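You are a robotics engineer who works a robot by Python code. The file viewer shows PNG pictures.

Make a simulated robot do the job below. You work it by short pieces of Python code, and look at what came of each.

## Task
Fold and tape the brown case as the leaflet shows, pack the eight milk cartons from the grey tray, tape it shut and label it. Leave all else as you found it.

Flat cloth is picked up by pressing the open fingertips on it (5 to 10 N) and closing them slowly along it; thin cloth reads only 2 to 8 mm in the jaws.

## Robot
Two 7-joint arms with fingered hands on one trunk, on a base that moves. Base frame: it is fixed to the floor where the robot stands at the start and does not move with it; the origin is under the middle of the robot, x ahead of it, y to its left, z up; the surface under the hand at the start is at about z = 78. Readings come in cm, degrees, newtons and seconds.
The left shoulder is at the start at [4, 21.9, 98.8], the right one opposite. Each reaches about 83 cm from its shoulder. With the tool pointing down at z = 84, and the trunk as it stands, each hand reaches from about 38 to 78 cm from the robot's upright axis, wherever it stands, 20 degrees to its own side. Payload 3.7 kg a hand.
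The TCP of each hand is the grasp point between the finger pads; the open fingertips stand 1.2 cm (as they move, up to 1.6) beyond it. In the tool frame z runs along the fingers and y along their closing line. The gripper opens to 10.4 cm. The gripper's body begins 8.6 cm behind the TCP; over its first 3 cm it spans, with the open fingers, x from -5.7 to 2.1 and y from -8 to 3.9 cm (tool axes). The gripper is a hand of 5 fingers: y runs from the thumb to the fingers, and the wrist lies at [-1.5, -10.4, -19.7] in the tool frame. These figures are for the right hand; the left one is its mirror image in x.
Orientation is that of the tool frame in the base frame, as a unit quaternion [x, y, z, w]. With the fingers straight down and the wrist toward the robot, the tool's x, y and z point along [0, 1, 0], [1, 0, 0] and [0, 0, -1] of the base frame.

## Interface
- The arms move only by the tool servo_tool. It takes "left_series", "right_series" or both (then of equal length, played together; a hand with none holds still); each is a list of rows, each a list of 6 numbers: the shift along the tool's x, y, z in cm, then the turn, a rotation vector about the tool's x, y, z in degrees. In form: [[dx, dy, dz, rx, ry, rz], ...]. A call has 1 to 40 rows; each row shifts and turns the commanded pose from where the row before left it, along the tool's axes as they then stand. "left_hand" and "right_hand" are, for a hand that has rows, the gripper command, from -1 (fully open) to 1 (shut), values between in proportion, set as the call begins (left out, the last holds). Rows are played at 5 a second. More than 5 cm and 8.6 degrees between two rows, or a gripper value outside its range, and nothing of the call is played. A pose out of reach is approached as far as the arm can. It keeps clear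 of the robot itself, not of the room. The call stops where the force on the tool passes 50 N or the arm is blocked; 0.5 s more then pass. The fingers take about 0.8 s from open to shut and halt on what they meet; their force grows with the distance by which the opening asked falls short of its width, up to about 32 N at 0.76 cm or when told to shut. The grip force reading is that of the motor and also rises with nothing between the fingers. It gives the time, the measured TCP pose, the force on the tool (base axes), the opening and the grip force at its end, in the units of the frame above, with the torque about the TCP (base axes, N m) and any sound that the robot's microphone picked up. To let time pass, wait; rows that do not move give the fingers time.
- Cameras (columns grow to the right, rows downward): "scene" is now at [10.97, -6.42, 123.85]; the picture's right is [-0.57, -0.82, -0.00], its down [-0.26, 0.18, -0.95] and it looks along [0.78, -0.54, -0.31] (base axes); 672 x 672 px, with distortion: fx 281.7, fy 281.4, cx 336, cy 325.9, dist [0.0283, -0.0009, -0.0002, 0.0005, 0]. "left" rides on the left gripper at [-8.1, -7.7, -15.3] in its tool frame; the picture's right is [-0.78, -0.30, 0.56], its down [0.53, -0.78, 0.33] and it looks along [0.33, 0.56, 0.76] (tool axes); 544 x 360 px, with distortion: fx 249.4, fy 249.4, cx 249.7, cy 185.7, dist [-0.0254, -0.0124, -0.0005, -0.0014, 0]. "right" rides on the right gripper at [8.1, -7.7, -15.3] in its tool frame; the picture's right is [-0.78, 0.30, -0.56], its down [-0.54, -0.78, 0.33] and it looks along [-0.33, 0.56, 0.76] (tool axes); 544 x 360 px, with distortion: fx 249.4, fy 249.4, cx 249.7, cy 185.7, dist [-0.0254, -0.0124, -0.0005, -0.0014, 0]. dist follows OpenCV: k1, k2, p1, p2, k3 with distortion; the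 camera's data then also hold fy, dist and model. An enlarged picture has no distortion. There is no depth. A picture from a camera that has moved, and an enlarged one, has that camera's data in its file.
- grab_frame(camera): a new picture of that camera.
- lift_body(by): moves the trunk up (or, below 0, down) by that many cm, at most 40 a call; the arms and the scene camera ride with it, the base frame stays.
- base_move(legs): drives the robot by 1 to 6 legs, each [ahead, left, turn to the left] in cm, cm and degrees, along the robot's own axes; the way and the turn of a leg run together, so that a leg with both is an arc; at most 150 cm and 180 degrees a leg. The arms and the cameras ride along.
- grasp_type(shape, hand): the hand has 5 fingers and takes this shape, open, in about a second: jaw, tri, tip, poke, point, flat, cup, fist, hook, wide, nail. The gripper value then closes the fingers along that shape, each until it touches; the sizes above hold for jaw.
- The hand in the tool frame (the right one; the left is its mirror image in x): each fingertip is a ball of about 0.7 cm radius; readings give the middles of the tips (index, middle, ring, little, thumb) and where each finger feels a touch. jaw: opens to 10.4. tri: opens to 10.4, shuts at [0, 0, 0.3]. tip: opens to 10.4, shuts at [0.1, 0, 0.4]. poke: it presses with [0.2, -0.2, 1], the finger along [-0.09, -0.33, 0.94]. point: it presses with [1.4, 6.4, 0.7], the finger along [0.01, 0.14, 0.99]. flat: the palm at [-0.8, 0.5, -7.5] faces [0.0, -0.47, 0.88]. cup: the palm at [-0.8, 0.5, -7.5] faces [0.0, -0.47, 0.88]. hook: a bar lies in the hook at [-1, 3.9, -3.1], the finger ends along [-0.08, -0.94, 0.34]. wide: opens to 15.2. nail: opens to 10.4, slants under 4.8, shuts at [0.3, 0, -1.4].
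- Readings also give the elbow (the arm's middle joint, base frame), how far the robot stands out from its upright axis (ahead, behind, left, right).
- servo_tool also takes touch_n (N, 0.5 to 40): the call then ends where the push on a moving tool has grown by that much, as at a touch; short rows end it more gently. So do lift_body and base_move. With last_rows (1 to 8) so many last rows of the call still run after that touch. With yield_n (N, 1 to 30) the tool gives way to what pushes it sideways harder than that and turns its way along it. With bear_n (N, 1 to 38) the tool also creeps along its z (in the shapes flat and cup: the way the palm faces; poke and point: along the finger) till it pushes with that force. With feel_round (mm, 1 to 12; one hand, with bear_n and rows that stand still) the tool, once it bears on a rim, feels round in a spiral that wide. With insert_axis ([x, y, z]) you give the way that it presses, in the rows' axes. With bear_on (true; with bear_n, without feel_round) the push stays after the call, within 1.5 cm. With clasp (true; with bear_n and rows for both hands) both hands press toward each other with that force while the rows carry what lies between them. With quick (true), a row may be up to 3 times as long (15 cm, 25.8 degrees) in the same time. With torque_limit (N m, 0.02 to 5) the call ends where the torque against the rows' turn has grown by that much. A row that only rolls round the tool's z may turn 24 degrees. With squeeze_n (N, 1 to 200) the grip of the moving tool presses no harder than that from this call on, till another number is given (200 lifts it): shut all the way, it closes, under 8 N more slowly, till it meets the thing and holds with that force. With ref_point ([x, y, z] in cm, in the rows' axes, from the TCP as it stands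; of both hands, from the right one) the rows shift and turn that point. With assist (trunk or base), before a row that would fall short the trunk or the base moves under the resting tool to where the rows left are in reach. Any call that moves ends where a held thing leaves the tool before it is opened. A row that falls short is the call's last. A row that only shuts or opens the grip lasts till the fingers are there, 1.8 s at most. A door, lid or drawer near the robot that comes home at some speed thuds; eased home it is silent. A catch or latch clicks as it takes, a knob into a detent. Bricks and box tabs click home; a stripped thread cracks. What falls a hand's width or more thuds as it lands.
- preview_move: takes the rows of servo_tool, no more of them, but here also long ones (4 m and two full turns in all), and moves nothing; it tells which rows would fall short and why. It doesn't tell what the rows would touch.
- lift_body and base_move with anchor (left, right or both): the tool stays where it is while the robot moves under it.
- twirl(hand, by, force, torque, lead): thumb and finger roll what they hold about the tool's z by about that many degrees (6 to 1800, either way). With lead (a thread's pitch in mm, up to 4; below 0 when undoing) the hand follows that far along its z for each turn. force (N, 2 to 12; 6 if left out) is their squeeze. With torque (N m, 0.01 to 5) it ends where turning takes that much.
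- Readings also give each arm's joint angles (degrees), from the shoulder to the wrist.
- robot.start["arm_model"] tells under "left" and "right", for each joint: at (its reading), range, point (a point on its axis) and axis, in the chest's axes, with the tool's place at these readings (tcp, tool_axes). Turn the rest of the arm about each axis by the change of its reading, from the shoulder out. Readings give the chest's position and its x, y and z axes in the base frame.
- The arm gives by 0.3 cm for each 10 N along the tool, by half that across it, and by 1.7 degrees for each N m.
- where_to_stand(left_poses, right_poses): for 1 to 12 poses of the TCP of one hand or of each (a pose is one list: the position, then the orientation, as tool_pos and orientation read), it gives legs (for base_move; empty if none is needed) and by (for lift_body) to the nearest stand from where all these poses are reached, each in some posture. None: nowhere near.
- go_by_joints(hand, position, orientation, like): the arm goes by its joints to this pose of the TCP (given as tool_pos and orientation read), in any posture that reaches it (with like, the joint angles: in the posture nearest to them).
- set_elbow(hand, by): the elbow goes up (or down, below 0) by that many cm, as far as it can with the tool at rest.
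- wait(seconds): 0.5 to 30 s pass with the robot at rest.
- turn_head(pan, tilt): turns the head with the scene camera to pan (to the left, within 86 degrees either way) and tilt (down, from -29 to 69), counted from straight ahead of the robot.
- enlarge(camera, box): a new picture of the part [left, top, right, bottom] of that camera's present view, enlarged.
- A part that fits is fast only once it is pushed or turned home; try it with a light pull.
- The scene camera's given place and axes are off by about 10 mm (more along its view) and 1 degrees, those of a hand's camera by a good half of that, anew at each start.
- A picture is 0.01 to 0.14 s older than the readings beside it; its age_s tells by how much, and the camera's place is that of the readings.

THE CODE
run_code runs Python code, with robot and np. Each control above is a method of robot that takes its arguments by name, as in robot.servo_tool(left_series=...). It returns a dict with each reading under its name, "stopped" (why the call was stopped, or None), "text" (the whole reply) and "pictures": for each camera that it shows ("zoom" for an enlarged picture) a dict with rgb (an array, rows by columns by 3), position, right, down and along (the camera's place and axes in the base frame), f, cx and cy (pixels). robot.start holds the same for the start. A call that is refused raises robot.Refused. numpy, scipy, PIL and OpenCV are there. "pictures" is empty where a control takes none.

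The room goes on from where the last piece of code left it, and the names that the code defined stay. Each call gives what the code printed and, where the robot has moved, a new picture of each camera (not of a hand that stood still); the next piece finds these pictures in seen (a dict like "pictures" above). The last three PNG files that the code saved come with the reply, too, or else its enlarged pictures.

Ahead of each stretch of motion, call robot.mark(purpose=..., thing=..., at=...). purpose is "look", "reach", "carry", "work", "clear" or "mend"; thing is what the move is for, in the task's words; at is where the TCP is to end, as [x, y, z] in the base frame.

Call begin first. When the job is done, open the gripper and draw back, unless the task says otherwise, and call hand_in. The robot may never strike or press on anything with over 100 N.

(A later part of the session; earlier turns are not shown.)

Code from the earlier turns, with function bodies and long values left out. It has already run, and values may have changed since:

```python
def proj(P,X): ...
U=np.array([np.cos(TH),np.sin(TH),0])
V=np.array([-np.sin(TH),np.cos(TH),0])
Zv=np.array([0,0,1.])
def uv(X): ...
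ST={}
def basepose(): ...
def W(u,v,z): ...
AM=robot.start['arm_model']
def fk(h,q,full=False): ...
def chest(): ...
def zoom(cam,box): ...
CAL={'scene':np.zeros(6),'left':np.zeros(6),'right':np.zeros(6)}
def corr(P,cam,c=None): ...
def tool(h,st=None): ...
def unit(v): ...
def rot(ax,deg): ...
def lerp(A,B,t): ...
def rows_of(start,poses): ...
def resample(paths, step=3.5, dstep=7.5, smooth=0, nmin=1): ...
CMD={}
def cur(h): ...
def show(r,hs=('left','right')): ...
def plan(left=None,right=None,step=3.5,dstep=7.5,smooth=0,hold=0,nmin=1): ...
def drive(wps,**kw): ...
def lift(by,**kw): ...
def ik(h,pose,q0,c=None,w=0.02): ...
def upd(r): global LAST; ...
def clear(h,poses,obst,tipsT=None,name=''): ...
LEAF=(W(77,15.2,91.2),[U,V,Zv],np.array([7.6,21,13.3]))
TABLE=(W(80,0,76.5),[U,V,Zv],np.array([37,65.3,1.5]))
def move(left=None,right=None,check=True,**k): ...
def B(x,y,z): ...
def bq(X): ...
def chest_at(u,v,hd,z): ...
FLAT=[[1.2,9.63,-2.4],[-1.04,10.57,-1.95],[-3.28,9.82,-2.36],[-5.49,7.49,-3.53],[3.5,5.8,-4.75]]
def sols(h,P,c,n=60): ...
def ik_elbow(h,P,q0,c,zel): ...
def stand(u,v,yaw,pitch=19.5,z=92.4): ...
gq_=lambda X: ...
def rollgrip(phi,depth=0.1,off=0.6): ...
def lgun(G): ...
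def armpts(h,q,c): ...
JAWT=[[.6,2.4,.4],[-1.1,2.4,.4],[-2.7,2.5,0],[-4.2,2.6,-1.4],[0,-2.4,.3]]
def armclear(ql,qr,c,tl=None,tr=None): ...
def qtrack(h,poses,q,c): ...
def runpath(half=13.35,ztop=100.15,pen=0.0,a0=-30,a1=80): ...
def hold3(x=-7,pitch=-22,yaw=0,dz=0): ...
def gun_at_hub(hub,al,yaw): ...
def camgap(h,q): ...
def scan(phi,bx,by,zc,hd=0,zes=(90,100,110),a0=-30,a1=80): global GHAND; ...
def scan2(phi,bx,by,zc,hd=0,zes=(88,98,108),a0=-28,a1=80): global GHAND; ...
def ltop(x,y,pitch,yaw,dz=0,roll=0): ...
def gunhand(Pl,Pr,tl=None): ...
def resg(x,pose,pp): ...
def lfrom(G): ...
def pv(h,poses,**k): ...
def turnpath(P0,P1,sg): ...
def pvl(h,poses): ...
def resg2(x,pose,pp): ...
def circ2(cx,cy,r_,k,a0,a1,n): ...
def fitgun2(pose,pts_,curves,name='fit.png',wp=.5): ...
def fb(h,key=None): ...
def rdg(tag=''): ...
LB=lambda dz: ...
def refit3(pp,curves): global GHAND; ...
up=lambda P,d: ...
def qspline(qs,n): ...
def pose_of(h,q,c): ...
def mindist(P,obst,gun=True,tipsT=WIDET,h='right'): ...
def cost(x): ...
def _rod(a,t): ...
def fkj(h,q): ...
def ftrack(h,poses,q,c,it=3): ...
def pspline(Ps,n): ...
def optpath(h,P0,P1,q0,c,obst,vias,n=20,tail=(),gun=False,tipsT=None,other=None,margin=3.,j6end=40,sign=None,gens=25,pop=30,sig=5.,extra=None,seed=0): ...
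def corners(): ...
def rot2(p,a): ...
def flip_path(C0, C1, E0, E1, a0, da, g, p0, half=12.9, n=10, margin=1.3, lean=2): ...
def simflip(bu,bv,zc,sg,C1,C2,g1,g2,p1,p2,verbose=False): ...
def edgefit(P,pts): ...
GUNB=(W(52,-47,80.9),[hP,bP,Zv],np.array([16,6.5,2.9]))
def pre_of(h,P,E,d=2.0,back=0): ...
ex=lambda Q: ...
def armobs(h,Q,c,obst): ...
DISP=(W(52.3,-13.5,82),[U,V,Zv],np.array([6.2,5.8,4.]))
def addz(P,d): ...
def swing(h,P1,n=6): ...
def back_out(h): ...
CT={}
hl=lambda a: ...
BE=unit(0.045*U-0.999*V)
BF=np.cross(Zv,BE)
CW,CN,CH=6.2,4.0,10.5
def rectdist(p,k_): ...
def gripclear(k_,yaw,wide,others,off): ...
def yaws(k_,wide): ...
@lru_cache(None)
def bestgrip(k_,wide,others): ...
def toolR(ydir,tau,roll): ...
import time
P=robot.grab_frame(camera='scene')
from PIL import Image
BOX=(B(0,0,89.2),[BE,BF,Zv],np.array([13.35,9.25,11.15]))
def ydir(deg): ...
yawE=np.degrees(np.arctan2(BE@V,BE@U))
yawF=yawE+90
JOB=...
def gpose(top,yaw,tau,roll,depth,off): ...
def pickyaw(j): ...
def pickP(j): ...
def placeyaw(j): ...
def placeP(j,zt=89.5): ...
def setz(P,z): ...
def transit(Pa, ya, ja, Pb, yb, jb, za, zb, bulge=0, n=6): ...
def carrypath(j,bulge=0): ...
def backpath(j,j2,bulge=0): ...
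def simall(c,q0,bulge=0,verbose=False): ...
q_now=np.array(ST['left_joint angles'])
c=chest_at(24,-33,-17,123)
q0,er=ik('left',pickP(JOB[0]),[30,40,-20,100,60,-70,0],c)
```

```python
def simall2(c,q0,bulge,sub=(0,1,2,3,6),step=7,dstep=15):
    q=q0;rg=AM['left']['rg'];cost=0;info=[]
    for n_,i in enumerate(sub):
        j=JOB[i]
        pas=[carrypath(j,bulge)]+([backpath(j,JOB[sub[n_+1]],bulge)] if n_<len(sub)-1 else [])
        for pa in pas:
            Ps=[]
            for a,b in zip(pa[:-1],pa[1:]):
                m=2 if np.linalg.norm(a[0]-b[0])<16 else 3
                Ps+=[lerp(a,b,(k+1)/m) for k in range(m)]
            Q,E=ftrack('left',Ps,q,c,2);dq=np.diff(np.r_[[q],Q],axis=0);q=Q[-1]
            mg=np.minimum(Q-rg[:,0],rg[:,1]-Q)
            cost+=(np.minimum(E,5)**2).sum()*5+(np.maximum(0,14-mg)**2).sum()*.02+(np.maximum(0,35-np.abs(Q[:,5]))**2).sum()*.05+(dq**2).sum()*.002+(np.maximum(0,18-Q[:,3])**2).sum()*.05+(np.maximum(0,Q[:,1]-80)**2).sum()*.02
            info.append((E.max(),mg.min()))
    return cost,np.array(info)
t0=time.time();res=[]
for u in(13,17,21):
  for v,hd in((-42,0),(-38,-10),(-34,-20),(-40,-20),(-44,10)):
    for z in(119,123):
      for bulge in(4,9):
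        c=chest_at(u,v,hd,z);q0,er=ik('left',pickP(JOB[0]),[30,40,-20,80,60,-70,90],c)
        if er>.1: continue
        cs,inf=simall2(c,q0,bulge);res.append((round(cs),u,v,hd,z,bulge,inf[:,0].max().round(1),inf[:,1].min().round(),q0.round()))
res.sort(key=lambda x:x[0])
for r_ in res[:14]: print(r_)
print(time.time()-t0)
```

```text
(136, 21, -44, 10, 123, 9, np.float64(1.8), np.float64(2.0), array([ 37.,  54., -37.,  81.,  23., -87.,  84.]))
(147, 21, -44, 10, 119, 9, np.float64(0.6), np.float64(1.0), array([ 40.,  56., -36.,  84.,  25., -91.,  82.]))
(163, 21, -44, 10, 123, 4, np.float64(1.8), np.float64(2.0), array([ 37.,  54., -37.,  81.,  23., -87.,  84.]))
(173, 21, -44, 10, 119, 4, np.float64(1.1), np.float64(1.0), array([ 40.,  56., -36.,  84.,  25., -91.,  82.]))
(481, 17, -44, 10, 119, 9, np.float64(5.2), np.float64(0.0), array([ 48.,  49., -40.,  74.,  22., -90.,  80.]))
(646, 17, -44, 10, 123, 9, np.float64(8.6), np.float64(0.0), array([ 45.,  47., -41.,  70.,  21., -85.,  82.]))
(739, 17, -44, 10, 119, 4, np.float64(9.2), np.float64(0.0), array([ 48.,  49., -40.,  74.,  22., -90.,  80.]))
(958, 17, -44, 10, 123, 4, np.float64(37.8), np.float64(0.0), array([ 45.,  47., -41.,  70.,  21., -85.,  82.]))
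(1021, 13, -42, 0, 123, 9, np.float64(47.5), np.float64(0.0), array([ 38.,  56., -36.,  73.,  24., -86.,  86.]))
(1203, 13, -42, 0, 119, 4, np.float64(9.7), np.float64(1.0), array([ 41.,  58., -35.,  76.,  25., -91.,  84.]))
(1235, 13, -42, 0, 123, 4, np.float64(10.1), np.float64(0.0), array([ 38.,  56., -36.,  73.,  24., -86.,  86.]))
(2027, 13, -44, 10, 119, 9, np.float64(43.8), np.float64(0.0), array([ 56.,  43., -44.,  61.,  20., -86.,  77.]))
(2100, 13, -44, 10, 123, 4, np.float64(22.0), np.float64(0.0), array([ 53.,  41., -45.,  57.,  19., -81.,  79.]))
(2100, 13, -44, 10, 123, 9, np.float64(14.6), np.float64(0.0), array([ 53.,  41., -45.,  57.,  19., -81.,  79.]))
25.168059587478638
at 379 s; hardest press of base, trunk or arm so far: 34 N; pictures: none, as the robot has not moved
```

```python
t0=time.time();res=[]
for u,v in((17.4,-38.3),(20,-37),(23,-34),(26,-32),(20,-33),(23,-29)):
  for hd in(-2,8,18,28):
    for z in(116,119.5,123):
      for bulge in(5,10):
        c=chest_at(u,v,hd,z);q0,er=ik('left',pickP(JOB[0]),[38,54,-37,80,25,-87,84],c)
        if er>.1: continue
        cs,inf=simall2(c,q0,bulge);res.append((round(cs),u,v,hd,z,bulge,float(inf[:,0].max().round(1)),float(inf[:,1].min().round()),q0.round()))
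res.sort(key=lambda x:x[0])
for r_ in res[:14]: print(r_)
print(time.time()-t0)
r_=res[0];c=chest_at(*r_[1:5]);simall(c,r_[-1],r_[5],True)
```

```text
(495, 17.4, -38.3, -2, 116, 5, 4.4, 0.0, array([ 31.,  70., -31.,  96.,  34., -98.,  94.]))
(667, 20, -33, -2, 116, 5, 17.1, 0.0, array([  33.,   72.,  -38.,  108.,   38., -104.,  106.]))
(814, 20, -33, -2, 116, 10, 9.7, 0.0, array([  33.,   72.,  -38.,  108.,   38., -104.,  106.]))
(822, 26, -32, -2, 123, 10, 0.3, 3.0, array([ 17.,  78., -41., 116.,  35., -94., 120.]))
(822, 20, -33, -2, 119.5, 5, 8.6, 0.0, array([  26.,   69.,  -35.,  106.,   33., -101.,  106.]))
(906, 23, -29, -2, 123, 10, 5.2, 0.0, array([  22.,   68.,  -39.,  113.,   31., -103.,  116.]))
(926, 17.4, -38.3, 8, 119.5, 5, 6.1, 0.0, array([ 43.,  50., -39.,  85.,  21., -97.,  87.]))
(937, 26, -32, -2, 119.5, 5, 3.9, 0.0, array([ 22.,  82., -41., 119.,  40., -97., 119.]))
(977, 20, -37, 8, 119.5, 5, 35.0, 0.0, array([  38.,   54.,  -38.,   93.,   23., -100.,   91.]))
(1033, 20, -37, 8, 119.5, 10, 29.9, 0.0, array([  38.,   54.,  -38.,   93.,   23., -100.,   91.]))
(1067, 17.4, -38.3, 8, 123, 5, 6.4, 0.0, array([ 40.,  49., -40.,  82.,  20., -93.,  89.]))
(1094, 23, -29, -2, 123, 5, 5.1, 0.0, array([  22.,   68.,  -39.,  113.,   31., -103.,  116.]))
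(1104, 20, -37, 8, 116, 5, 14.8, 0.0, array([  44.,   57.,  -41.,   95.,   27., -103.,   91.]))
(1126, 17.4, -38.3, 8, 119.5, 10, 9.0, 0.0, array([ 43.,  50., -39.,  85.,  21., -97.,  87.]))
39.37597942352295
B carry 34 err 0.0 dq 16.0 j6 -113.0 -68.0 margin [81 14 86 34 82  2 80] end [ 64.  -4. -61.  60.  72. -68. -34.]
B back 33 err 0.0 dq 9.0 j6 -107.0 -71.0 margin [90 17 88 33 86  8 85] end [ 56.  61. -46.  54.  30. -96.  87.]
A carry 37 err 0.0 dq 12.0 j6 -115.0 -66.0 margin [78 11 89 41 86  0 88] end [ 66.  -8. -58.  50.  71. -66. -43.]
A back 33 err 0.0 dq 12.0 j6 -101.0 -51.0 margin [ 87  15  80  25  80  14 105] end [ 39. 107. -67.  92.  79. -51.  67.]
H carry 33 err 0.0 dq 17.0 j6 -114.0 -55.0 margin [ 82  27  83  37  76   1 108] end [ 62.  11. -58.  77.  69. -86. -31.]
H back 28 err 0.0 dq 16.0 j6 -102.0 -30.0 margin [ 86  31  77  44  26  13 120] end [ 39. 102. -70.  75. 138. -30. -52.]
G carry 36 err 30.32 dq 18.0 j6 -56.0 -16.0 margin [  0   0  66  46  24  59 124] end [-66. 147.  56.  85. 130. -16. -39.]
G back 31 err 29.54 dq 7.0 j6 -77.0 -22.0 margin [  0   0  73  45  38  38 136] end [-50.  80.  46.  81.  94. -63. -36.]
F carry 31 err 17.24 dq 13.0 j6 -87.0 -33.0 margin [  0   0  62  53  43  28 137] end [-66. 147.  55.  90. 116. -33. -31.]
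F back 25 err 15.76 dq 7.0 j6 -76.0 -38.0 margin [  0   0  71  39  47  39 141] end [-54.  79.  49. 102.  79. -61.  -4.]
D carry 29 err 19.97 dq 11.0 j6 -86.0 -33.0 margin [  0   0  63  41  41  29 133] end [-66. 147.  54.  83. 123. -33. -39.]
D back 32 err 18.6 dq 8.0 j6 -103.0 -39.0 margin [ 0  0 73 29 43 12 42] end [-55.  95.  40. 113.  68. -91. 130.]
E carry 29 err 56.25 dq 287.0 j6 -115.0 89.0 margin [0 0 0 0 0 0 0] end [-66. 145.  58. 133. 158.  45.  -3.]
E back 25 err 40.53 dq 315.0 j6 -87.0 111.0 margin [ 0  0  0 14  0  4  0] end [ 122.   65. -147.  108.   61.  -79.  125.]
C carry 29 err 0.0 dq 6.0 j6 -95.0 -57.0 margin [29 12  1 34 72 20 51] end [  98.  -11. -124.   60.   75.  -57.   88.]
at 379 s; hardest press of base, trunk or arm so far: 34 N; pictures: none, as the robot has not moved
```

```python
def prev_long(h,Ps):
    pr=robot.preview_move(**{h+'_series':rows_of(tool(h),Ps)});return pr
c=chest();q0=np.array(ST['left_joint angles'])
P0=tool('left');P1=addz(P0,10)
jG=JOB[3];jH=JOB[2]
hov=setz(placeP(jH),110)
bp=backpath(jH,jG,5);cp=carrypath(jG,5)
Ps=[P1,hov]+bp[1:]+cp[1:]
pr=prev_long('left',Ps);print(len(Ps),pr['text']);print({k:v for k,v in pr.items() if k not in('text','pictures')})
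D=resample({'left':[P0]+Ps},3.5,7.5,0)['left'];Q,E=ftrack('left',D,q0,c)
for q,e_,P in list(zip(Q,E,D))[::4]: print(uv(P[0]).round(),q.round(),round(e_,1))
```

```text
18 left hand would fall short: row 17 (row 17: the arm is stretched; short by 2.0 cm and 2.0 degrees; another posture of the arm reaches the last pose; with assist the robot looks for a place from which the rows are in reach)
left fingertips at the last pose, as now bent (base frame): [[41.0, -90.9, 91.3], [42.9, -92.5, 90.9], [45.1, -92.5, 91.5], [48.0, -91.3, 92.8], [39.8, -85.8, 93.0]]
{'stopped': None, 'left hand would fall short': 'row 17 (row 17: the arm is stretched; short by 2.0 cm and 2.0 degrees; another posture of the arm reaches the last pose; with assist the robot looks for a place from which the rows are in reach)', 'left fingertips at the last pose, as now bent (base frame)': [[41.0, -90.9, 91.3], [42.9, -92.5, 90.9], [45.1, -92.5, 91.5], [48.0, -91.3, 92.8], [39.8, -85.8, 93.0]]}
[ 73. -39. 101.] [ 69.  19. -44.  81.  75. -99. 144.] 0.0
[ 73. -39. 108.] [  77.   17.  -43.   76.   79. -104.  129.] 0.0
[ 72. -40. 108.] [  80.   16.  -45.   71.   81. -103.   97.] 0.0
[ 71. -40. 109.] [  83.   13.  -47.   65.   81. -103.   67.] 0.0
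[ 69. -41. 109.] [  86.   10.  -49.   62.   82. -103.   38.] 0.0
[ 68. -41. 109.] [  88.    7.  -50.   62.   83. -103.   12.] 0.0
[ 67. -41. 110.] [  89.    6.  -51.   66.   84. -103.  -12.] 0.0
[ 67. -39. 105.] [  82.   12.  -52.   78.   82. -100.  -21.] 0.0
[ 68. -26. 105.] [  76.   34.  -45.   93.   83. -100.  -13.] 0.0
[ 67. -12. 105.] [ 67.  55. -36. 100.  86. -96. -12.] 0.0
[ 64.   2. 103.] [ 52.  77. -27.  99.  91. -83. -15.] 0.0
[ 60.  15. 100.] [ 37. 103. -37.  93. 112. -55. -26.] 0.0
[55. 27. 96.] [ 43. 109. -59.  80. 126. -43. -39.] 0.0
[55. 29. 93.] [ 45. 107. -66.  78. 129. -38. -43.] 0.0
[ 57.  24. 103.] [ 40. 111. -45.  83. 121. -52. -33.] 0.0
[ 62.  12. 107.] [ 27. 103. -18.  94. 110. -60. -20.] 0.0
[ 67.  -1. 110.] [-14. 113.  23.  98. 119. -54. -17.] 0.0
[ 71. -14. 112.] [-32. 130.  37.  94. 132. -48. -22.] 0.0
[ 74. -27. 112.] [-45. 147.  50.  84. 140. -47. -28.] 0.0
[ 75. -41. 112.] [-66. 147.  83.  76. 119. -56. -23.] 9.6
[ 76. -55. 112.] [-66. 147.  82.  74. 123. -47. -29.] 23.8
[ 76. -56.  99.] [-66. 147.  68.  81. 126. -31. -34.] 25.4
at 379 s; hardest press of base, trunk or arm so far: 34 N; pictures: scene
```

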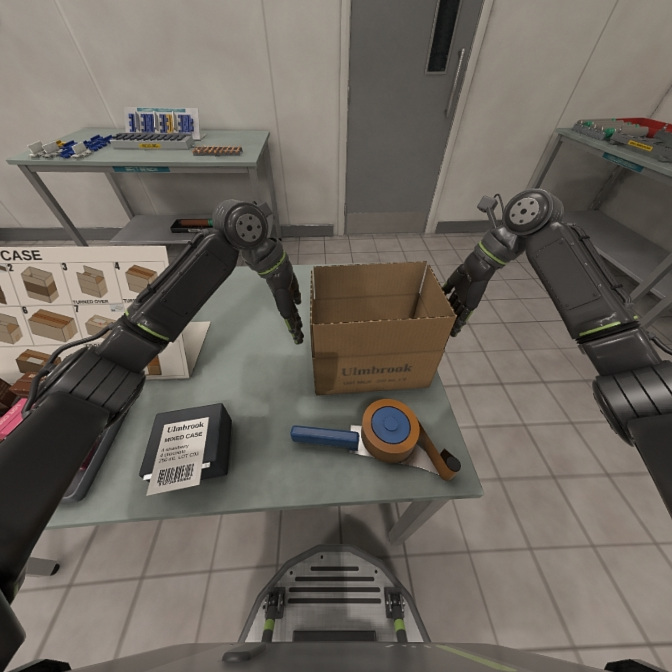

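```python
PST=(22,-36.3,-11);PZ=122
def ride(P,b0,b1):
    # pose P, riding with the base from stand b0 to stand b1
    Q=rot(Zv,b1[2]-b0[2]);return (W(b1[0],b1[1],0)+Q@(P[0]-W(b0[0],b0[1],0)),Q@P[1])
b0=basepose();dz=PZ-chest()[0][2]
hovB=addz(pickP(JOB[0]),15);pre=ride(hovB,PST,b0);print(uv(hovB[0]),uv(pre[0]),dz)
L0=addz(tool('left'),dz);R0=addz(tool('right'),dz)
mid=lerp(L0,pre,.3);mid=(W(68,-22,110),mid[1])
mid2=lerp(L0,pre,.7);mid2=(W(58,3,108),mid2[1])
R1=(R0[0]+W(-14,-4,0),R0[1])
ps=resample({'left':[L0,mid,mid2,pre],'right':[R0,lerp(R0,R1,.3),lerp(R0,R1,.7),R1]},4,8,.5)
c=chest_at(*b0,PZ)
Q,E=ftrack('left',ps['left'],ST['left_joint angles'],c);print(len(Q),E.max());print(Q[::3].round(),Q[-1].round())
CARTS=(W(55,18.5,83.8),[U,V,Zv],np.array([11,15,5.9]))
clear('left',ps['left'],[BOX,LEAF,CARTS],FLAT)
Q2,E=ftrack('right',ps['right'],ST['right_joint angles'],c);print(E.max(),Q2[-1].round());clear('right',ps['right'],[BOX],FLAT)
clear('left',[addz(tool('left'),d) for d in(0,2,4,6,8)],[BOX]);clear('right',[addz(tool('right'),d) for d in(0,2,4,6,8)],[BOX])
print(uv(ride(R1,b0,PST)[0]))
```

```text
[ 62.6   15.94 103.47] [ 49.57  19.53 103.47] 7.599999999999994
17 4.313909767461567e-07
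[[  66.   24.  -45.   85.   75. -100.  142.]
 [  70.   36.  -44.   93.   79. -113.  142.]
 [  80.   54.  -59.  101.   86. -113.  137.]
 [  85.   69.  -68.  108.   83. -114.  127.]
 [  85.   83.  -72.  113.   73. -113.  115.]
 [  81.   97.  -77.  116.   59. -104.  105.]] [ 79. 101. -79. 116.  54. -99. 103.]
 left [[ 5.7  9.8 13.9 18.  22.  25.6 28.6 31.4 33.7 35.9 38.  40.  41.7 42.9 44.  45.3 46.6]
 [19.7 17.4 14.1 10.2  6.4  3.1  2.6  4.1  5.5  7.   8.2  9.3 10.5 11.8 13.1 14.5 16. ]
 [32.9 29.3 26.  22.9 20.2 18.  16.3 15.2 15.  15.3 15.5 15.7 15.8 15.8 15.7 15.5 15.3]]
2.6814388951237897e-08 [  43.   54.  -24.  106.   93. -103.  126.]
 right [[1.8 2.  2.2 2.5 2.7 2.9 3.1 3.3 3.5 3.7 3.9 4.1 4.3 4.5 4.9 5.4 5.9]]
 left [[1.6 1.6 1.6 1.6 1.6]]
 right [[1.7 1.7 1.7 1.7 1.7]]
[ 59.98 -66.12 105.05]
at 379 s; hardest press of base, trunk or arm so far: 34 N; pictures: none, as the robot has not moved
```

```python
robot.mark(purpose='reach',thing='milk cartons in the grey tray',at=[float(x) for x in hovB[0]])
r=drive([PST],anchor='left');show(r)
print(bq(tool('left')[0]),bq(tool('right')[0]))
if not r['stopped']:
    r=lift(float(PZ-chest()[0][2]));show(r)
    r=upd(robot.turn_head(pan=32,tilt=48))
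```

```text
drive None [ 21.99 -36.41 -11.3 ]
stopped: None t 381.1
left uv [ 73.03 -39.26  97.46] F [ 0.65  0.74 -0.3 ] T [-0.    0.03 -0.03] gap 0.01 grip 0.1 q [57.4, 32.6, -41.3, 102.7, 75.7, -96.4, 156.5]
right uv [ 74.33 -64.2   97.6 ] F [ 0.56  0.7  -0.2 ] T [ 0.03  0.   -0.03] gap 0.0 grip 0.1 q [64.4, 32.4, -36.4, 71.5, 79.4, -104.8, 114.6]
  | hardest press of base, trunk or arm so far: 34 N
[-9.37  0.55 97.46] [15.6   0.73 97.6 ]
lift None [5.28, -42.42, 122.12]
stopped: None t 382.6
left uv [ 72.98 -39.25 105.17] F [ 0.44 -0.24  1.  ] T [ 0.02 -0.05  0.01] gap 0.01 grip 0.1 q [57.2, 32.7, -41.2, 102.9, 75.7, -96.3, 156.5]
right uv [ 74.47 -64.36 105.19] F [-0.05 -0.13  0.4 ] T [-0.   -0.01  0.  ] gap 0.0 grip 0.1 q [64.3, 32.5, -36.4, 71.6, 79.4, -104.7, 114.6]
  | hardest press of base, trunk or arm so far: 34 N
at 384 s; hardest press of base, trunk or arm so far: 34 N; pictures: scene, right, left
```

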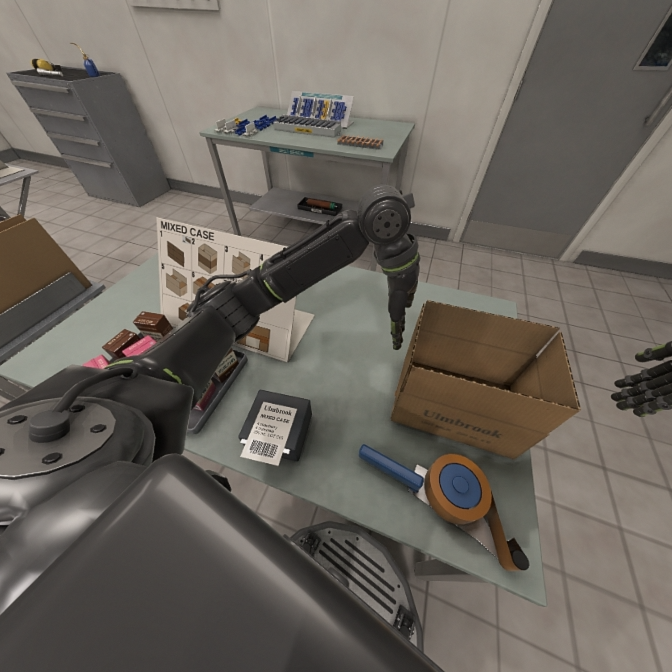

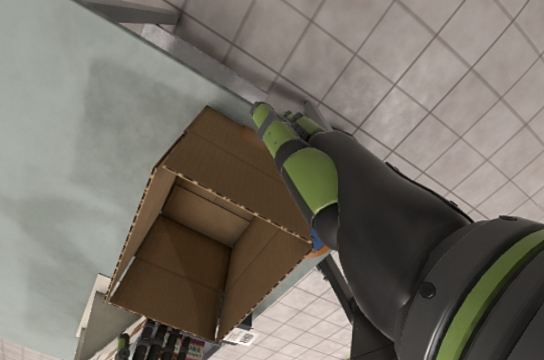

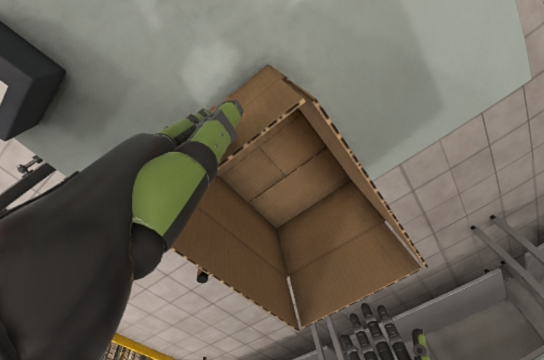

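```python
import cv2
def overlay(P,segs,name,scale=2,crop=None):
    im=np.ascontiguousarray(P['rgb']).copy();im=cv2.resize(im,None,fx=scale,fy=scale,interpolation=cv2.INTER_CUBIC)
    for s in segs:
        pts=proj(P,np.array(s));cv2.polylines(im,[np.round((pts+.5)*scale*16-8).astype(np.int32)],False,(0,255,0),1,cv2.LINE_AA,4)
    if crop: im=im[crop[1]*scale:crop[3]*scale,crop[0]*scale:crop[2]*scale]
    Image.fromarray(im).save(name)
def boxsegs(zs=(78.1,91.25,100.3)):
    cs=[(-13.25,-9.2),(13.25,-9.2),(13.25,9.2),(-13.25,9.2),(-13.25,-9.2)]
    return [[B(x,y,z) for x,y in cs] for z in zs]
Z=corr(zoom('scene',[380,280,600,500]),'scene');overlay(Z,boxsegs(),'a.png',1)
overlay(corr(seen['left'],'left'),boxsegs(),'b.png',2)
c=chest();hovB=addz(pickP(JOB[0]),13);L0=tool('left')
mid=lerp(L0,hovB,.35);mid=(W(67,-21,108),mid[1]);mid2=lerp(L0,hovB,.75);mid2=(W(63,1,105),mid2[1])
way=[mid,mid2,hovB];ps=plan(left=way,step=4.5,dstep=8,smooth=.5)['left']
Q,E=ftrack('left',ps,ST['left_joint angles'],c);print(len(Q),E.max());print(Q[::2].round(),Q[-1].round())
clear('left',ps,[BOX,LEAF,CARTS],FLAT)
print(prev_long('left',ps)['text'])
```

```text
13 1.3587103463022087e-06
[[  58.   37.  -41.  106.   78. -102.  157.]
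 [  60.   47.  -39.  114.   83. -111.  155.]
 [  64.   61.  -43.  119.   88. -114.  149.]
 [  67.   75.  -50.  122.   86. -114.  139.]
 [  63.   87.  -52.  123.   78. -111.  127.]
 [  59.   97.  -56.  122.   67. -103.  116.]
 [  54.  104.  -63.  117.   56.  -92.  110.]] [ 54. 104. -63. 117.  56. -92. 110.]
 left [[ 6.3 11.1 15.8 20.2 24.1 27.4 30.1 32.6 34.8 36.7 37.9 39.2 40.8]
 [19.3 16.5 12.   7.4  3.   0.8  1.5  2.2  2.7  3.   3.   2.7  2.3]
 [32.3 27.9 23.8 20.1 16.9 14.5 13.2 13.1 13.4 13.6 13.6 13.5 13.3]]
every row is in reach
left fingertips at the last pose, as now bent (base frame): [[69.9, -4.1, 104.5], [68.4, -2.1, 103.8], [66.2, -1.6, 104.3], [63.1, -2.1, 105.5], [69.9, -9.1, 106.4]]
at 384 s; hardest press of base, trunk or arm so far: 34 N; pictures: scene, a.png, b.png
```

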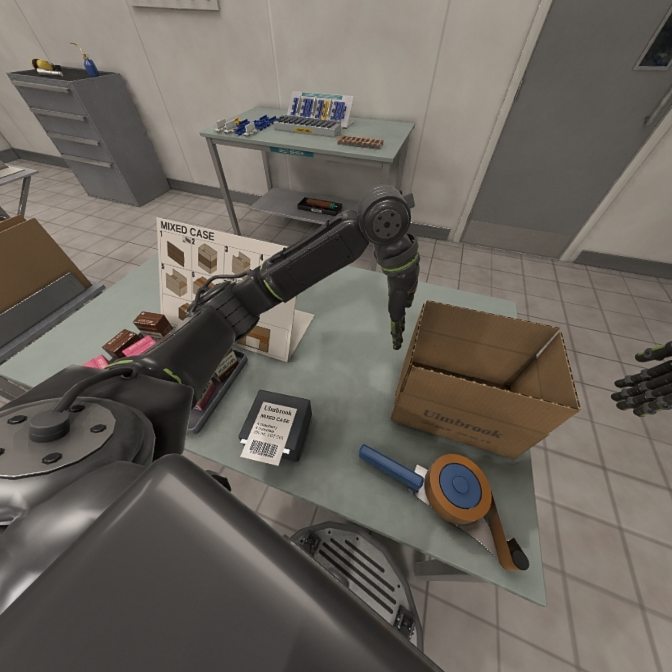

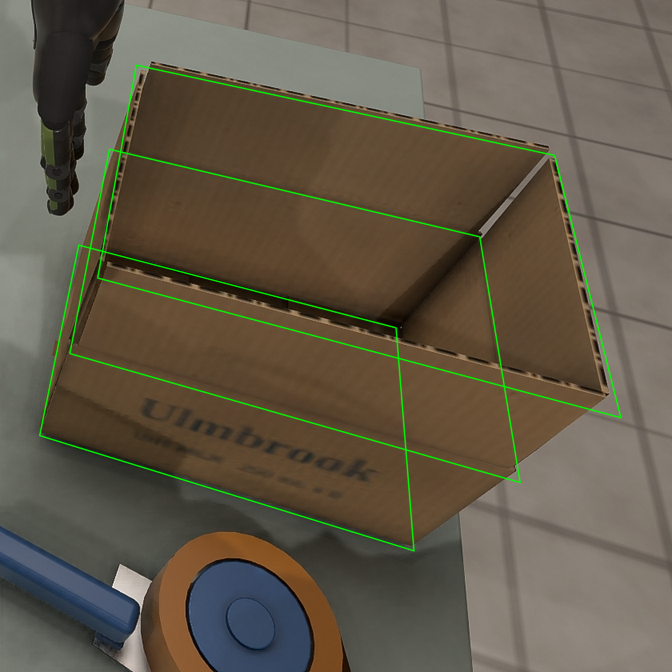

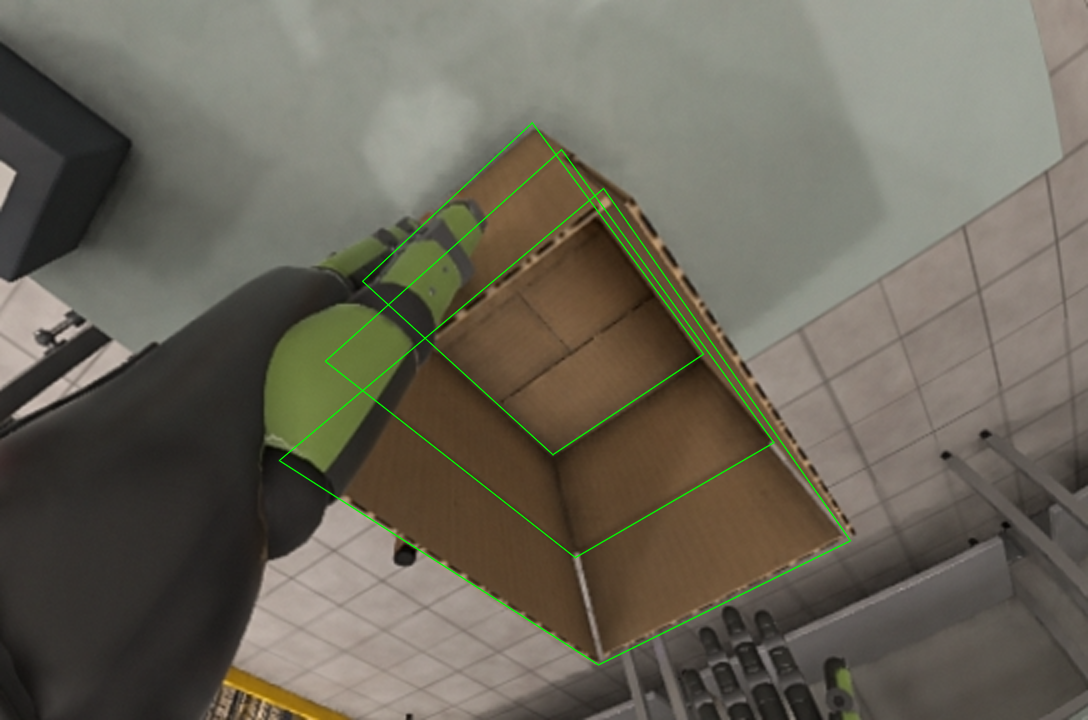

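```python
sl=unit(W(15.4,0,26.4));LEAF2=(W(76.7,15.2,91.2),[sl,V,np.cross(sl,V)],np.array([15.4,21.2,.4]))
hovB=addz(pickP(JOB[0]),8.5)
for f1,f2,p1,p2 in((.35,.75,(71,-23,102),(68,0,98)),(.25,.65,(72,-23,102),(69,0,98)),(.2,.55,(72,-23,101),(69,0,98))):
    way=[(W(*p1),lerp(L0,hovB,f1)[1]),(W(*p2),lerp(L0,hovB,f2)[1]),hovB];ps=plan(left=way,step=4.5,dstep=8,smooth=.5)['left']
    Q,E=ftrack('left',ps,ST['left_joint angles'],c);print(len(Q),E.max());print(Q[::3].round(),Q[-1].round())
    clear('left',ps,[BOX,LEAF2,CARTS],FLAT)
print(sols('left',hovB,c,30)[0])
for q0 in([40,40,-20,110,30,-100,100],[30,60,-20,110,30,-100,100]):
    q,er=ik('left',hovB,q0,c);print(q.round(),er,uv(c[0]+c[1]@fk('left',q,True)[2][3]))
```

```text
13 6.900645424877562e-07
[[  58.   37.  -42.  104.   76. -101.  155.]
 [  57.   52.  -43.  111.   76. -110.  146.]
 [  52.   68.  -45.  114.   71. -110.  133.]
 [  45.   86.  -48.  116.   63. -101.  121.]
 [  37.  103.  -57.  116.   54.  -83.  117.]] [ 37. 103. -57. 116.  54. -83. 117.]
 left [[ 6.5 11.  14.9 18.4 21.2 24.  26.6 29.  31.  32.8 34.7 36.7 38.9]
 [21.8 17.1 12.8  9.   6.5  6.3  6.7  7.3  8.1  9.  10.1 11.4 12.6]
 [31.8 26.9 22.1 17.6 13.4  9.8  7.5  7.1  7.2  7.4  7.8  8.3  8.8]]
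13 1.2815484602197076e-06
[[  57.   37.  -41.  104.   77.  -99.  154.]
 [  54.   53.  -40.  109.   78. -105.  143.]
 [  48.   69.  -40.  111.   74. -105.  130.]
 [  40.   86.  -43.  113.   67.  -98.  119.]
 [  32.  104.  -53.  116.   55.  -82.  118.]] [ 32. 104. -53. 116.  55. -82. 118.]
 left [[ 6.3 10.9 15.1 18.7 22.1 25.1 28.  30.7 32.9 34.6 36.  37.4 38.9]
 [21.9 17.2 12.7  8.6  5.5  5.   5.5  6.1  7.   8.1  9.6 11.1 12.6]
 [31.9 27.1 22.4 17.8 13.4  9.5  6.7  6.2  6.4  6.6  7.2  8.   8.8]]
13 2.390846707546856e-06
[[  56.   38.  -41.  104.   77.  -98.  153.]
 [  50.   54.  -38.  109.   79. -101.  142.]
 [  44.   71.  -36.  109.   78. -101.  128.]
 [  36.   88.  -39.  111.   72.  -93.  117.]
 [  28.  105.  -50.  116.   55.  -81.  119.]] [ 28. 105. -50. 116.  55. -81. 119.]
 left [[ 6.2 10.7 14.8 18.6 22.2 25.5 28.8 31.7 34.3 36.2 37.2 38.  38.9]
 [21.9 17.4 12.9  8.7  5.3  4.5  5.   5.6  6.6  7.8  9.3 11.  12.6]
 [32.  27.3 22.5 17.8 13.3  9.1  5.8  5.   5.3  5.7  6.5  7.7  8.8]]
(array([ 43.7 ,  -0.24,  62.33, 115.78, -51.27, -87.85,   1.67]), array([ 52.95, -18.2 ,  99.78]))
[ -19.   59.   32.  116.   24. -111.   84.] 0.014759430512716143 [ 32.46  12.38 106.85]
[ 29. 104. -51. 116.  55. -81. 118.] 0.011201835618623854 [ 34.58  15.5  128.31]
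at 384 s; hardest press of base, trunk or arm so far: 34 N; pictures: none, as the robot has not moved
```

```python
way=[(W(71,-23,102),lerp(L0,hovB,.35)[1]),(W(68,0,98),lerp(L0,hovB,.75)[1]),hovB]
for j in JOB:
    hv=addz(pickP(j),8.5)
    w=way+[hv] if j is not JOB[0] else way
    for bulge in(4,9):
        Ps=w+carrypath(j,bulge)
        pr=prev_long('left',Ps);D=resample({'left':[L0]+Ps},3.5,7.5,0)['left'];Q,E=ftrack('left',D,ST['left_joint angles'],c)
        print(j[0],bulge,len(Ps),pr['text'].split('\n')[0][:200],'| mine',E.max().round(1),Q[-1].round())
```

```text
B 4 12 every row is in reach | mine 0.0 [ 54.   8. -63.  78.  63. -62. -21.]
B 9 12 every row is in reach | mine 0.0 [ 54.   8. -63.  78.  63. -62. -21.]
A 4 13 every row is in reach | mine 0.0 [ 56.   6. -63.  71.  63. -60. -27.]
A 9 13 every row is in reach | mine 0.0 [ 56.   6. -63.  71.  63. -60. -27.]
H 4 13 every row is in reach | mine 12.6 [-66. 147.  46. 104. 102. -23.  -8.]
H 9 13 every row is in reach | mine 12.6 [-66. 147.  46. 104. 102. -23.  -8.]
G 4 13 every row is in reach | mine 26.2 [-66. 147.  49.  91. -70.   8. 164.]
G 9 13 every row is in reach | mine 26.2 [-66. 147.  49.  91. -70.   8. 164.]
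F 4 13 every row is in reach | mine 13.5 [-66. 147.  45. 100.  99. -23.  -9.]
F 9 13 every row is in reach | mine 0.0 [ 47.  18. -50.  88.  53. -84. -28.]
D 4 13 every row is in reach | mine 15.2 [-66. 147.  45.  92. 113. -23. -25.]
D 9 13 every row is in reach | mine 15.2 [-66. 147.  45.  92. 113. -23. -25.]
E 4 13 left hand would fall short: row 8, 11, 12, 13 (row 8: joint 6 at its end (1 is at the shoulder); short by 10.6 cm and 16.0 degrees; another posture of the arm reaches the last pose; with assist the ro | mine 23.5 [-66. 147.  54. 107.  64. -55. 118.]
E 9 13 every row is in reach | mine 23.6 [-66. 147.  54. 107.  64. -55. 118.]
C 4 13 every row is in reach | mine 0.0 [  84.    3. -108.   76.   49.  -73.  100.]
C 9 13 every row is in reach | mine 0.0 [  82.    4. -106.   76.   47.  -74.   99.]
at 384 s; hardest press of base, trunk or arm so far: 34 N; pictures: scene
```

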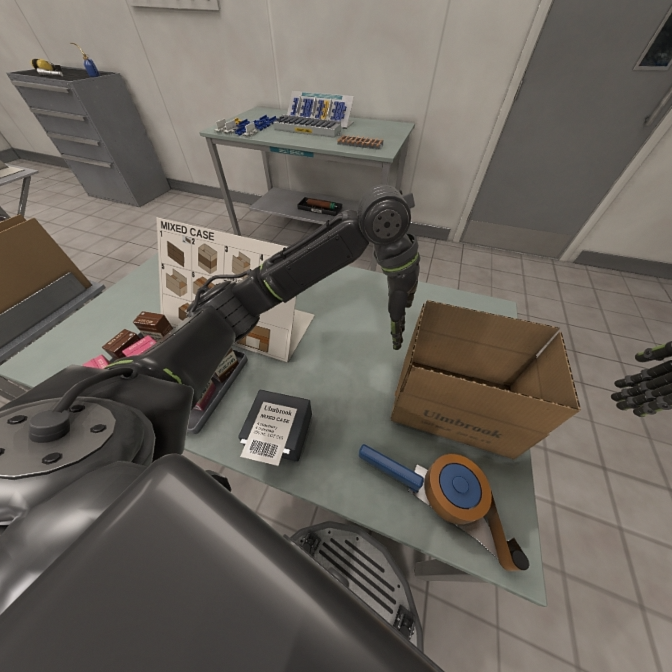

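```python
robot.mark(purpose='reach',thing='milk carton in the grey tray',at=[float(x) for x in pickP(JOB[0])[0]])
r=move(left=way,step=4.5,dstep=8,smooth=.5)
r=upd(robot.grasp_type(shape='jaw',hand='left'));show(r,['left']);print(ST['left_fingertips'])
def ctop(k):
    C,ya=CT[k];n=ydir(ya);w=ydir(ya+90);return [C+n*a*CN/2+w*b*CW/2 for a,b in((-1,-1),(1,-1),(1,1),(-1,1),(-1,-1))]
Z=corr(zoom('left',[60,40,420,360]),'left');overlay(Z,[ctop(k) for k in CT],'a.png',2)
```

```text
stopped: None t 387.0
left uv [62.55 16.16 96.99] F [-0.68 -0.2   0.7 ] T [ 0.01 -0.03  0.  ] gap 0.01 grip 0.1 q [47.6, 102.2, -65.4, 115.3, 52.8, -85.1, 114.6]
  | left joints allow a turn about the tool's z of: [70.0, -50.0]
  | hardest press of base, trunk or arm so far: 34 N
   left 13 rows; off target [-0.05  0.22  0.02] 0.2
stopped: None t 387.9
left uv [62.74 16.22 96.87] F [-0.27  0.1  -0.6 ] T [ 0.01 -0.03 -0.02] gap 10.0 grip 0.2 q [47.5, 102.0, -65.4, 115.2, 52.8, -85.2, 114.7]
  | hardest press of base, trunk or arm so far: 34 N
[[-0.58, 6.08, 0.2], [1.08, 6.03, 0.42], [2.75, 6.28, -0.1], [4.58, 6.08, -2.18], [-0.65, -5.37, 0.32]]
at 388 s; hardest press of base, trunk or arm so far: 34 N; pictures: scene, left, a.png
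```

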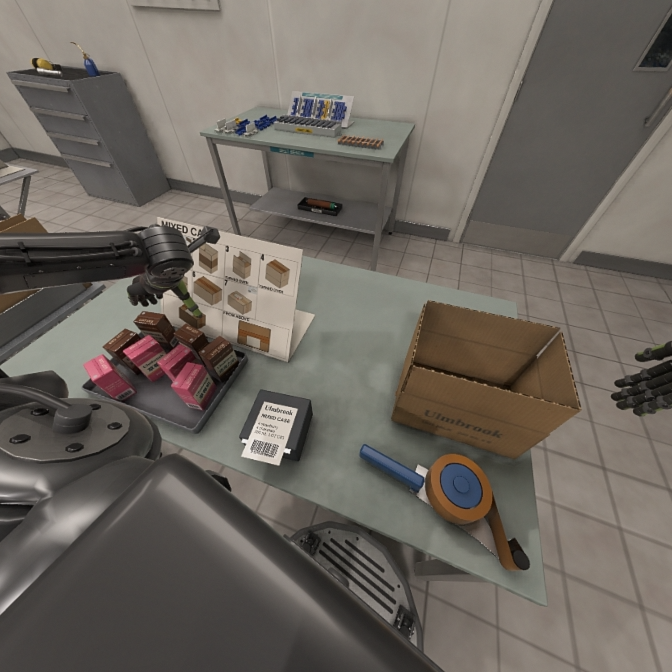

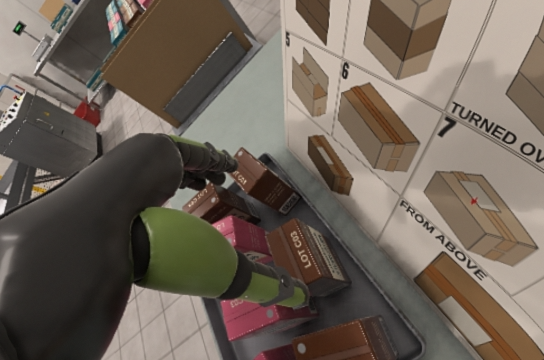

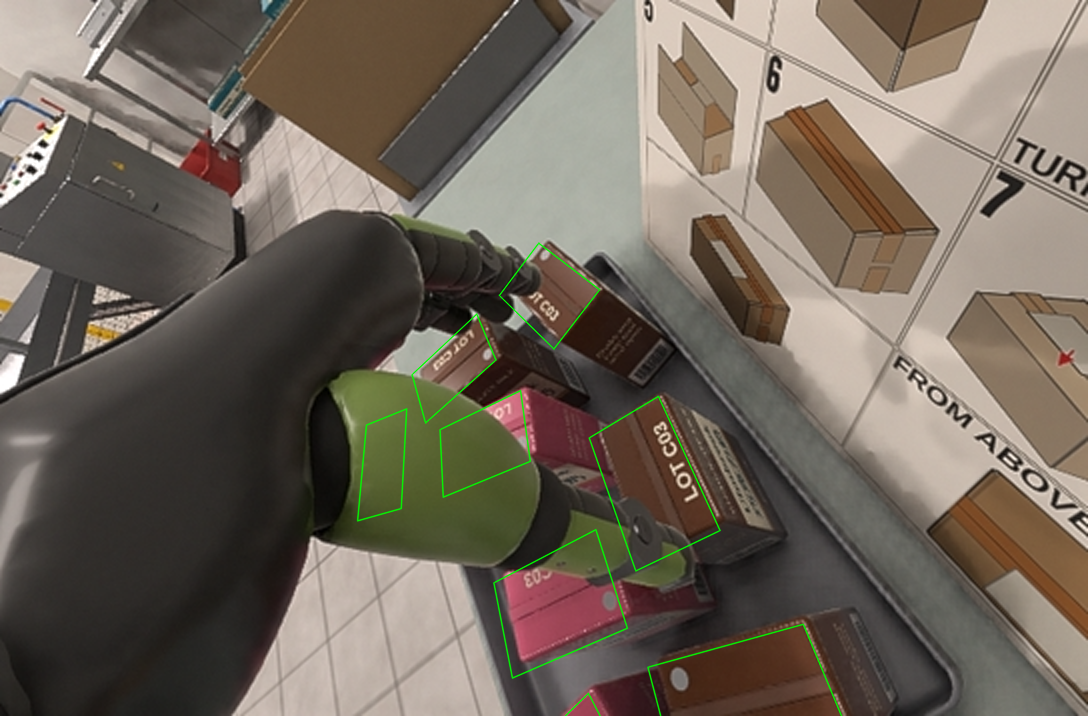

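```python
def gcmd(op): return float(1-2*op/10.4)
def play(h,Ps,**kw):
    # plays the given poses, one row each
    r=upd(robot.servo_tool(**{h+'_series':rows_of(cur(h),Ps)},**kw))
    if r['stopped'] or 'out of reach' in r['text'] or 'bear_n' in kw: CMD.pop(h,None)
    else: CMD[h]=Ps[-1]
    return r
j=JOB[0];Pk=pickP(j)
CMD.pop('left',None)
r=play('left',[addz(Pk,d) for d in(7,5.2,3.4,1.9,.8,.2,0)],left_hand=gcmd(7.5));show(r,['left']);print(ST['left_fingertips'],uv(tool('left')[0]-Pk[0]),r.get('left_touch'))
```

```text
stopped: None t 390.3
left uv [62.35 15.79 88.59] F [-0.18 -0.08  0.  ] T [-0.04  0.01  0.01] gap 7.82 grip 0.0 q [41.0, 95.4, -72.5, 111.1, 44.6, -77.9, 124.5]
  | left_touch: [-, [1.04, 3.79, 0.46], -, -, -]
  | left joints allow a turn about the tool's z of: [160.0, -80.0]
  | hardest press of base, trunk or arm so far: 34 N
[[-0.63, 4.52, 0.39], [1.13, 4.52, 0.38], [2.81, 4.61, 0.02], [4.31, 4.69, -1.34], [0.0, -4.58, 0.34]] [-0.26 -0.15  0.12] [None, [1.04, 3.79, 0.46], None, None, None]
at 390 s; hardest press of base, trunk or arm so far: 34 N; pictures: scene, left
```

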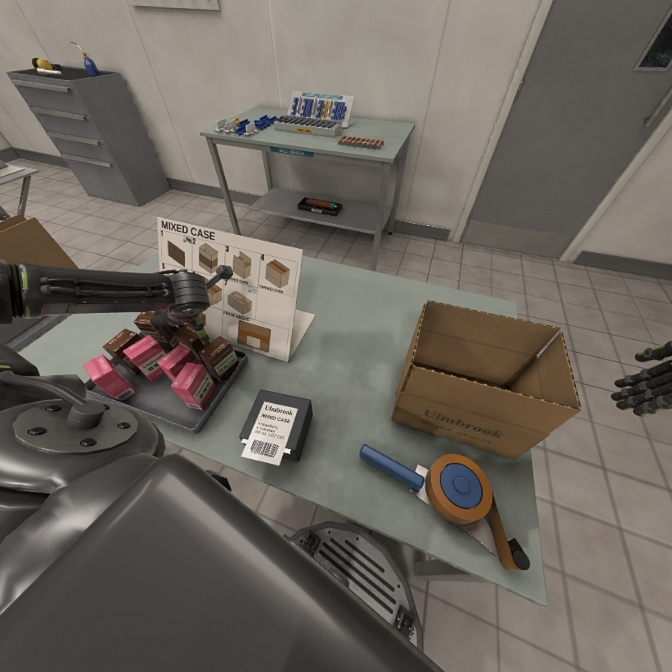

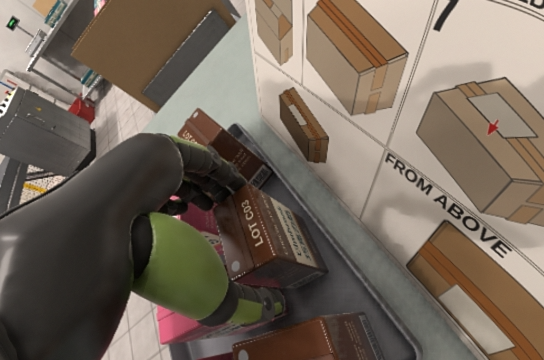

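```python
Zold=Z
Z=corr(zoom('left',[180,140,360,340]),'left');overlay(Z,[ctop(k) for k in 'BC'],'a.png',2);print(Z['rgb'].shape,Zold['rgb'].shape)
overlay(corr(zoom('scene',[70,280,260,440]),'scene'),[ctop(k) for k in CT],'b.png',2)
```

```text
(358, 544, 3) (358, 544, 3)
at 390 s; hardest press of base, trunk or arm so far: 34 N; pictures: a.png, b.png
```

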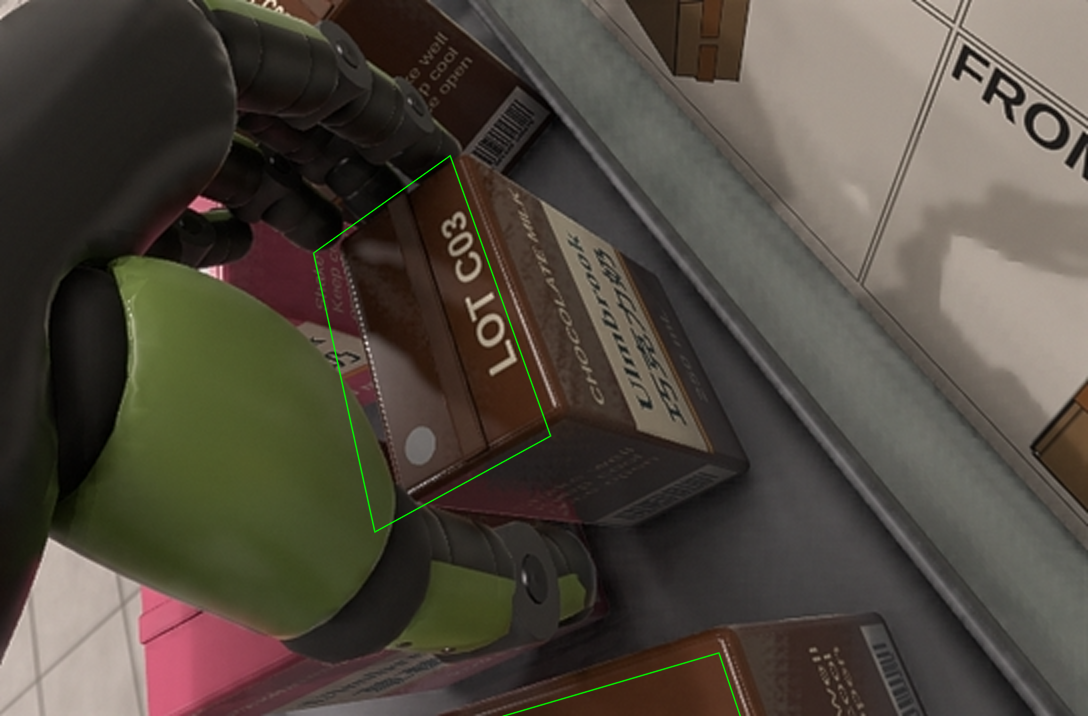

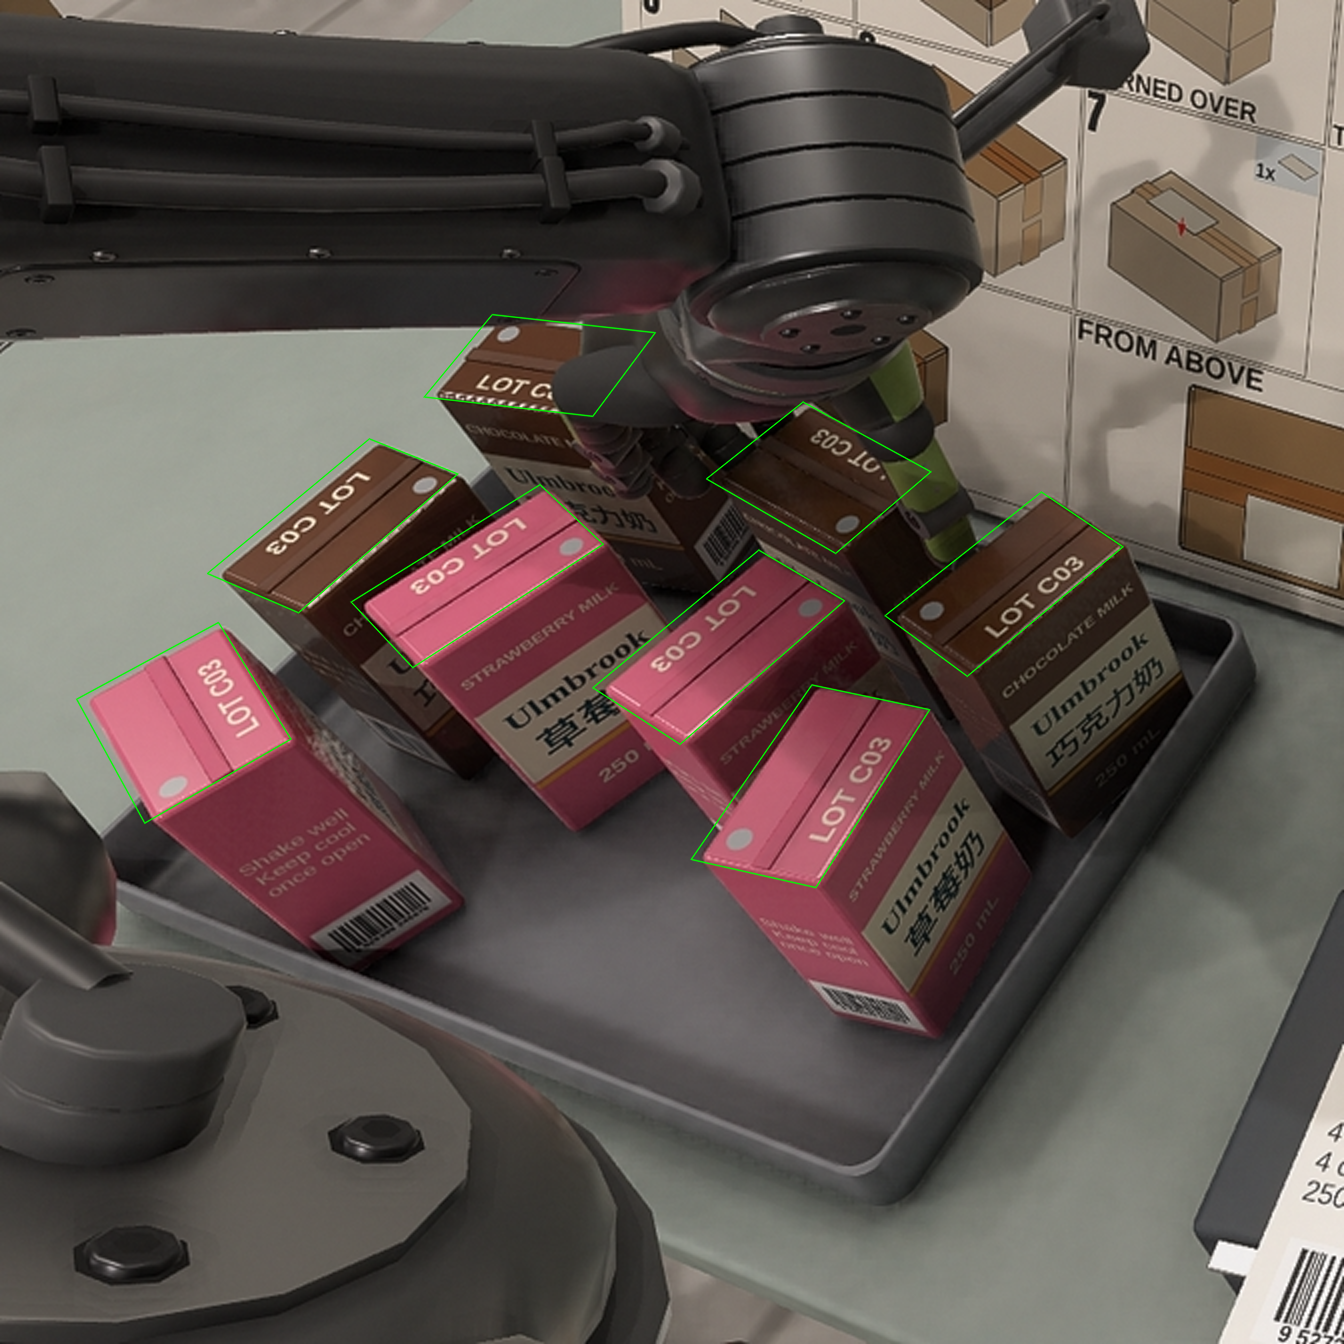

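```python
for k in CT: CT[k]=(CT[k][0]+W(.25,.3,0),CT[k][1])
Pk=(pickP(j)[0]+W(.15,.2,-.15),pickP(j)[1])
r=play('left',[Pk])
r=upd(robot.servo_tool(left_series=[[0]*6],left_hand=1,squeeze_n=12));show(r,['left']);print(ST['left_fingertips'],uv(tool('left')[0]-pickP(j)[0]))
Z=corr(zoom('left',[180,140,360,340]),'left');overlay(Z,[ctop(k) for k in 'BC'],'a.png',2)
```

```text
stopped: None t 392.7
left uv [62.71 16.23 88.4 ] F [-1.02  0.3   0.2 ] T [ 0.01  0.04 -0.03] gap 5.73 grip 12.2 q [41.0, 95.1, -72.4, 109.7, 44.8, -77.1, 123.6]
  | left_mean force: [0.05, 0.47, 0.07]
  | left_touch: [[-0.6, 3.23, 0.41], [1.09, 3.08, 0.32], [2.75, 2.99, 0.01], -, [-0.01, -3.24, 0.28]]
  | right_mean force: [0.0, 0.03, 0.03]
  | left joints allow a turn about the tool's z of: [190.0, -80.0]
  | hardest press of base, trunk or arm so far: 34 N
[[-0.59, 3.59, 0.46], [1.07, 3.56, 0.35], [2.82, 3.56, 0.09], [4.33, 3.39, -1.21], [-0.05, -3.73, 0.27]] [-0.15 -0.01 -0.07]
at 393 s; hardest press of base, trunk or arm so far: 34 N; pictures: scene, left, a.png
```

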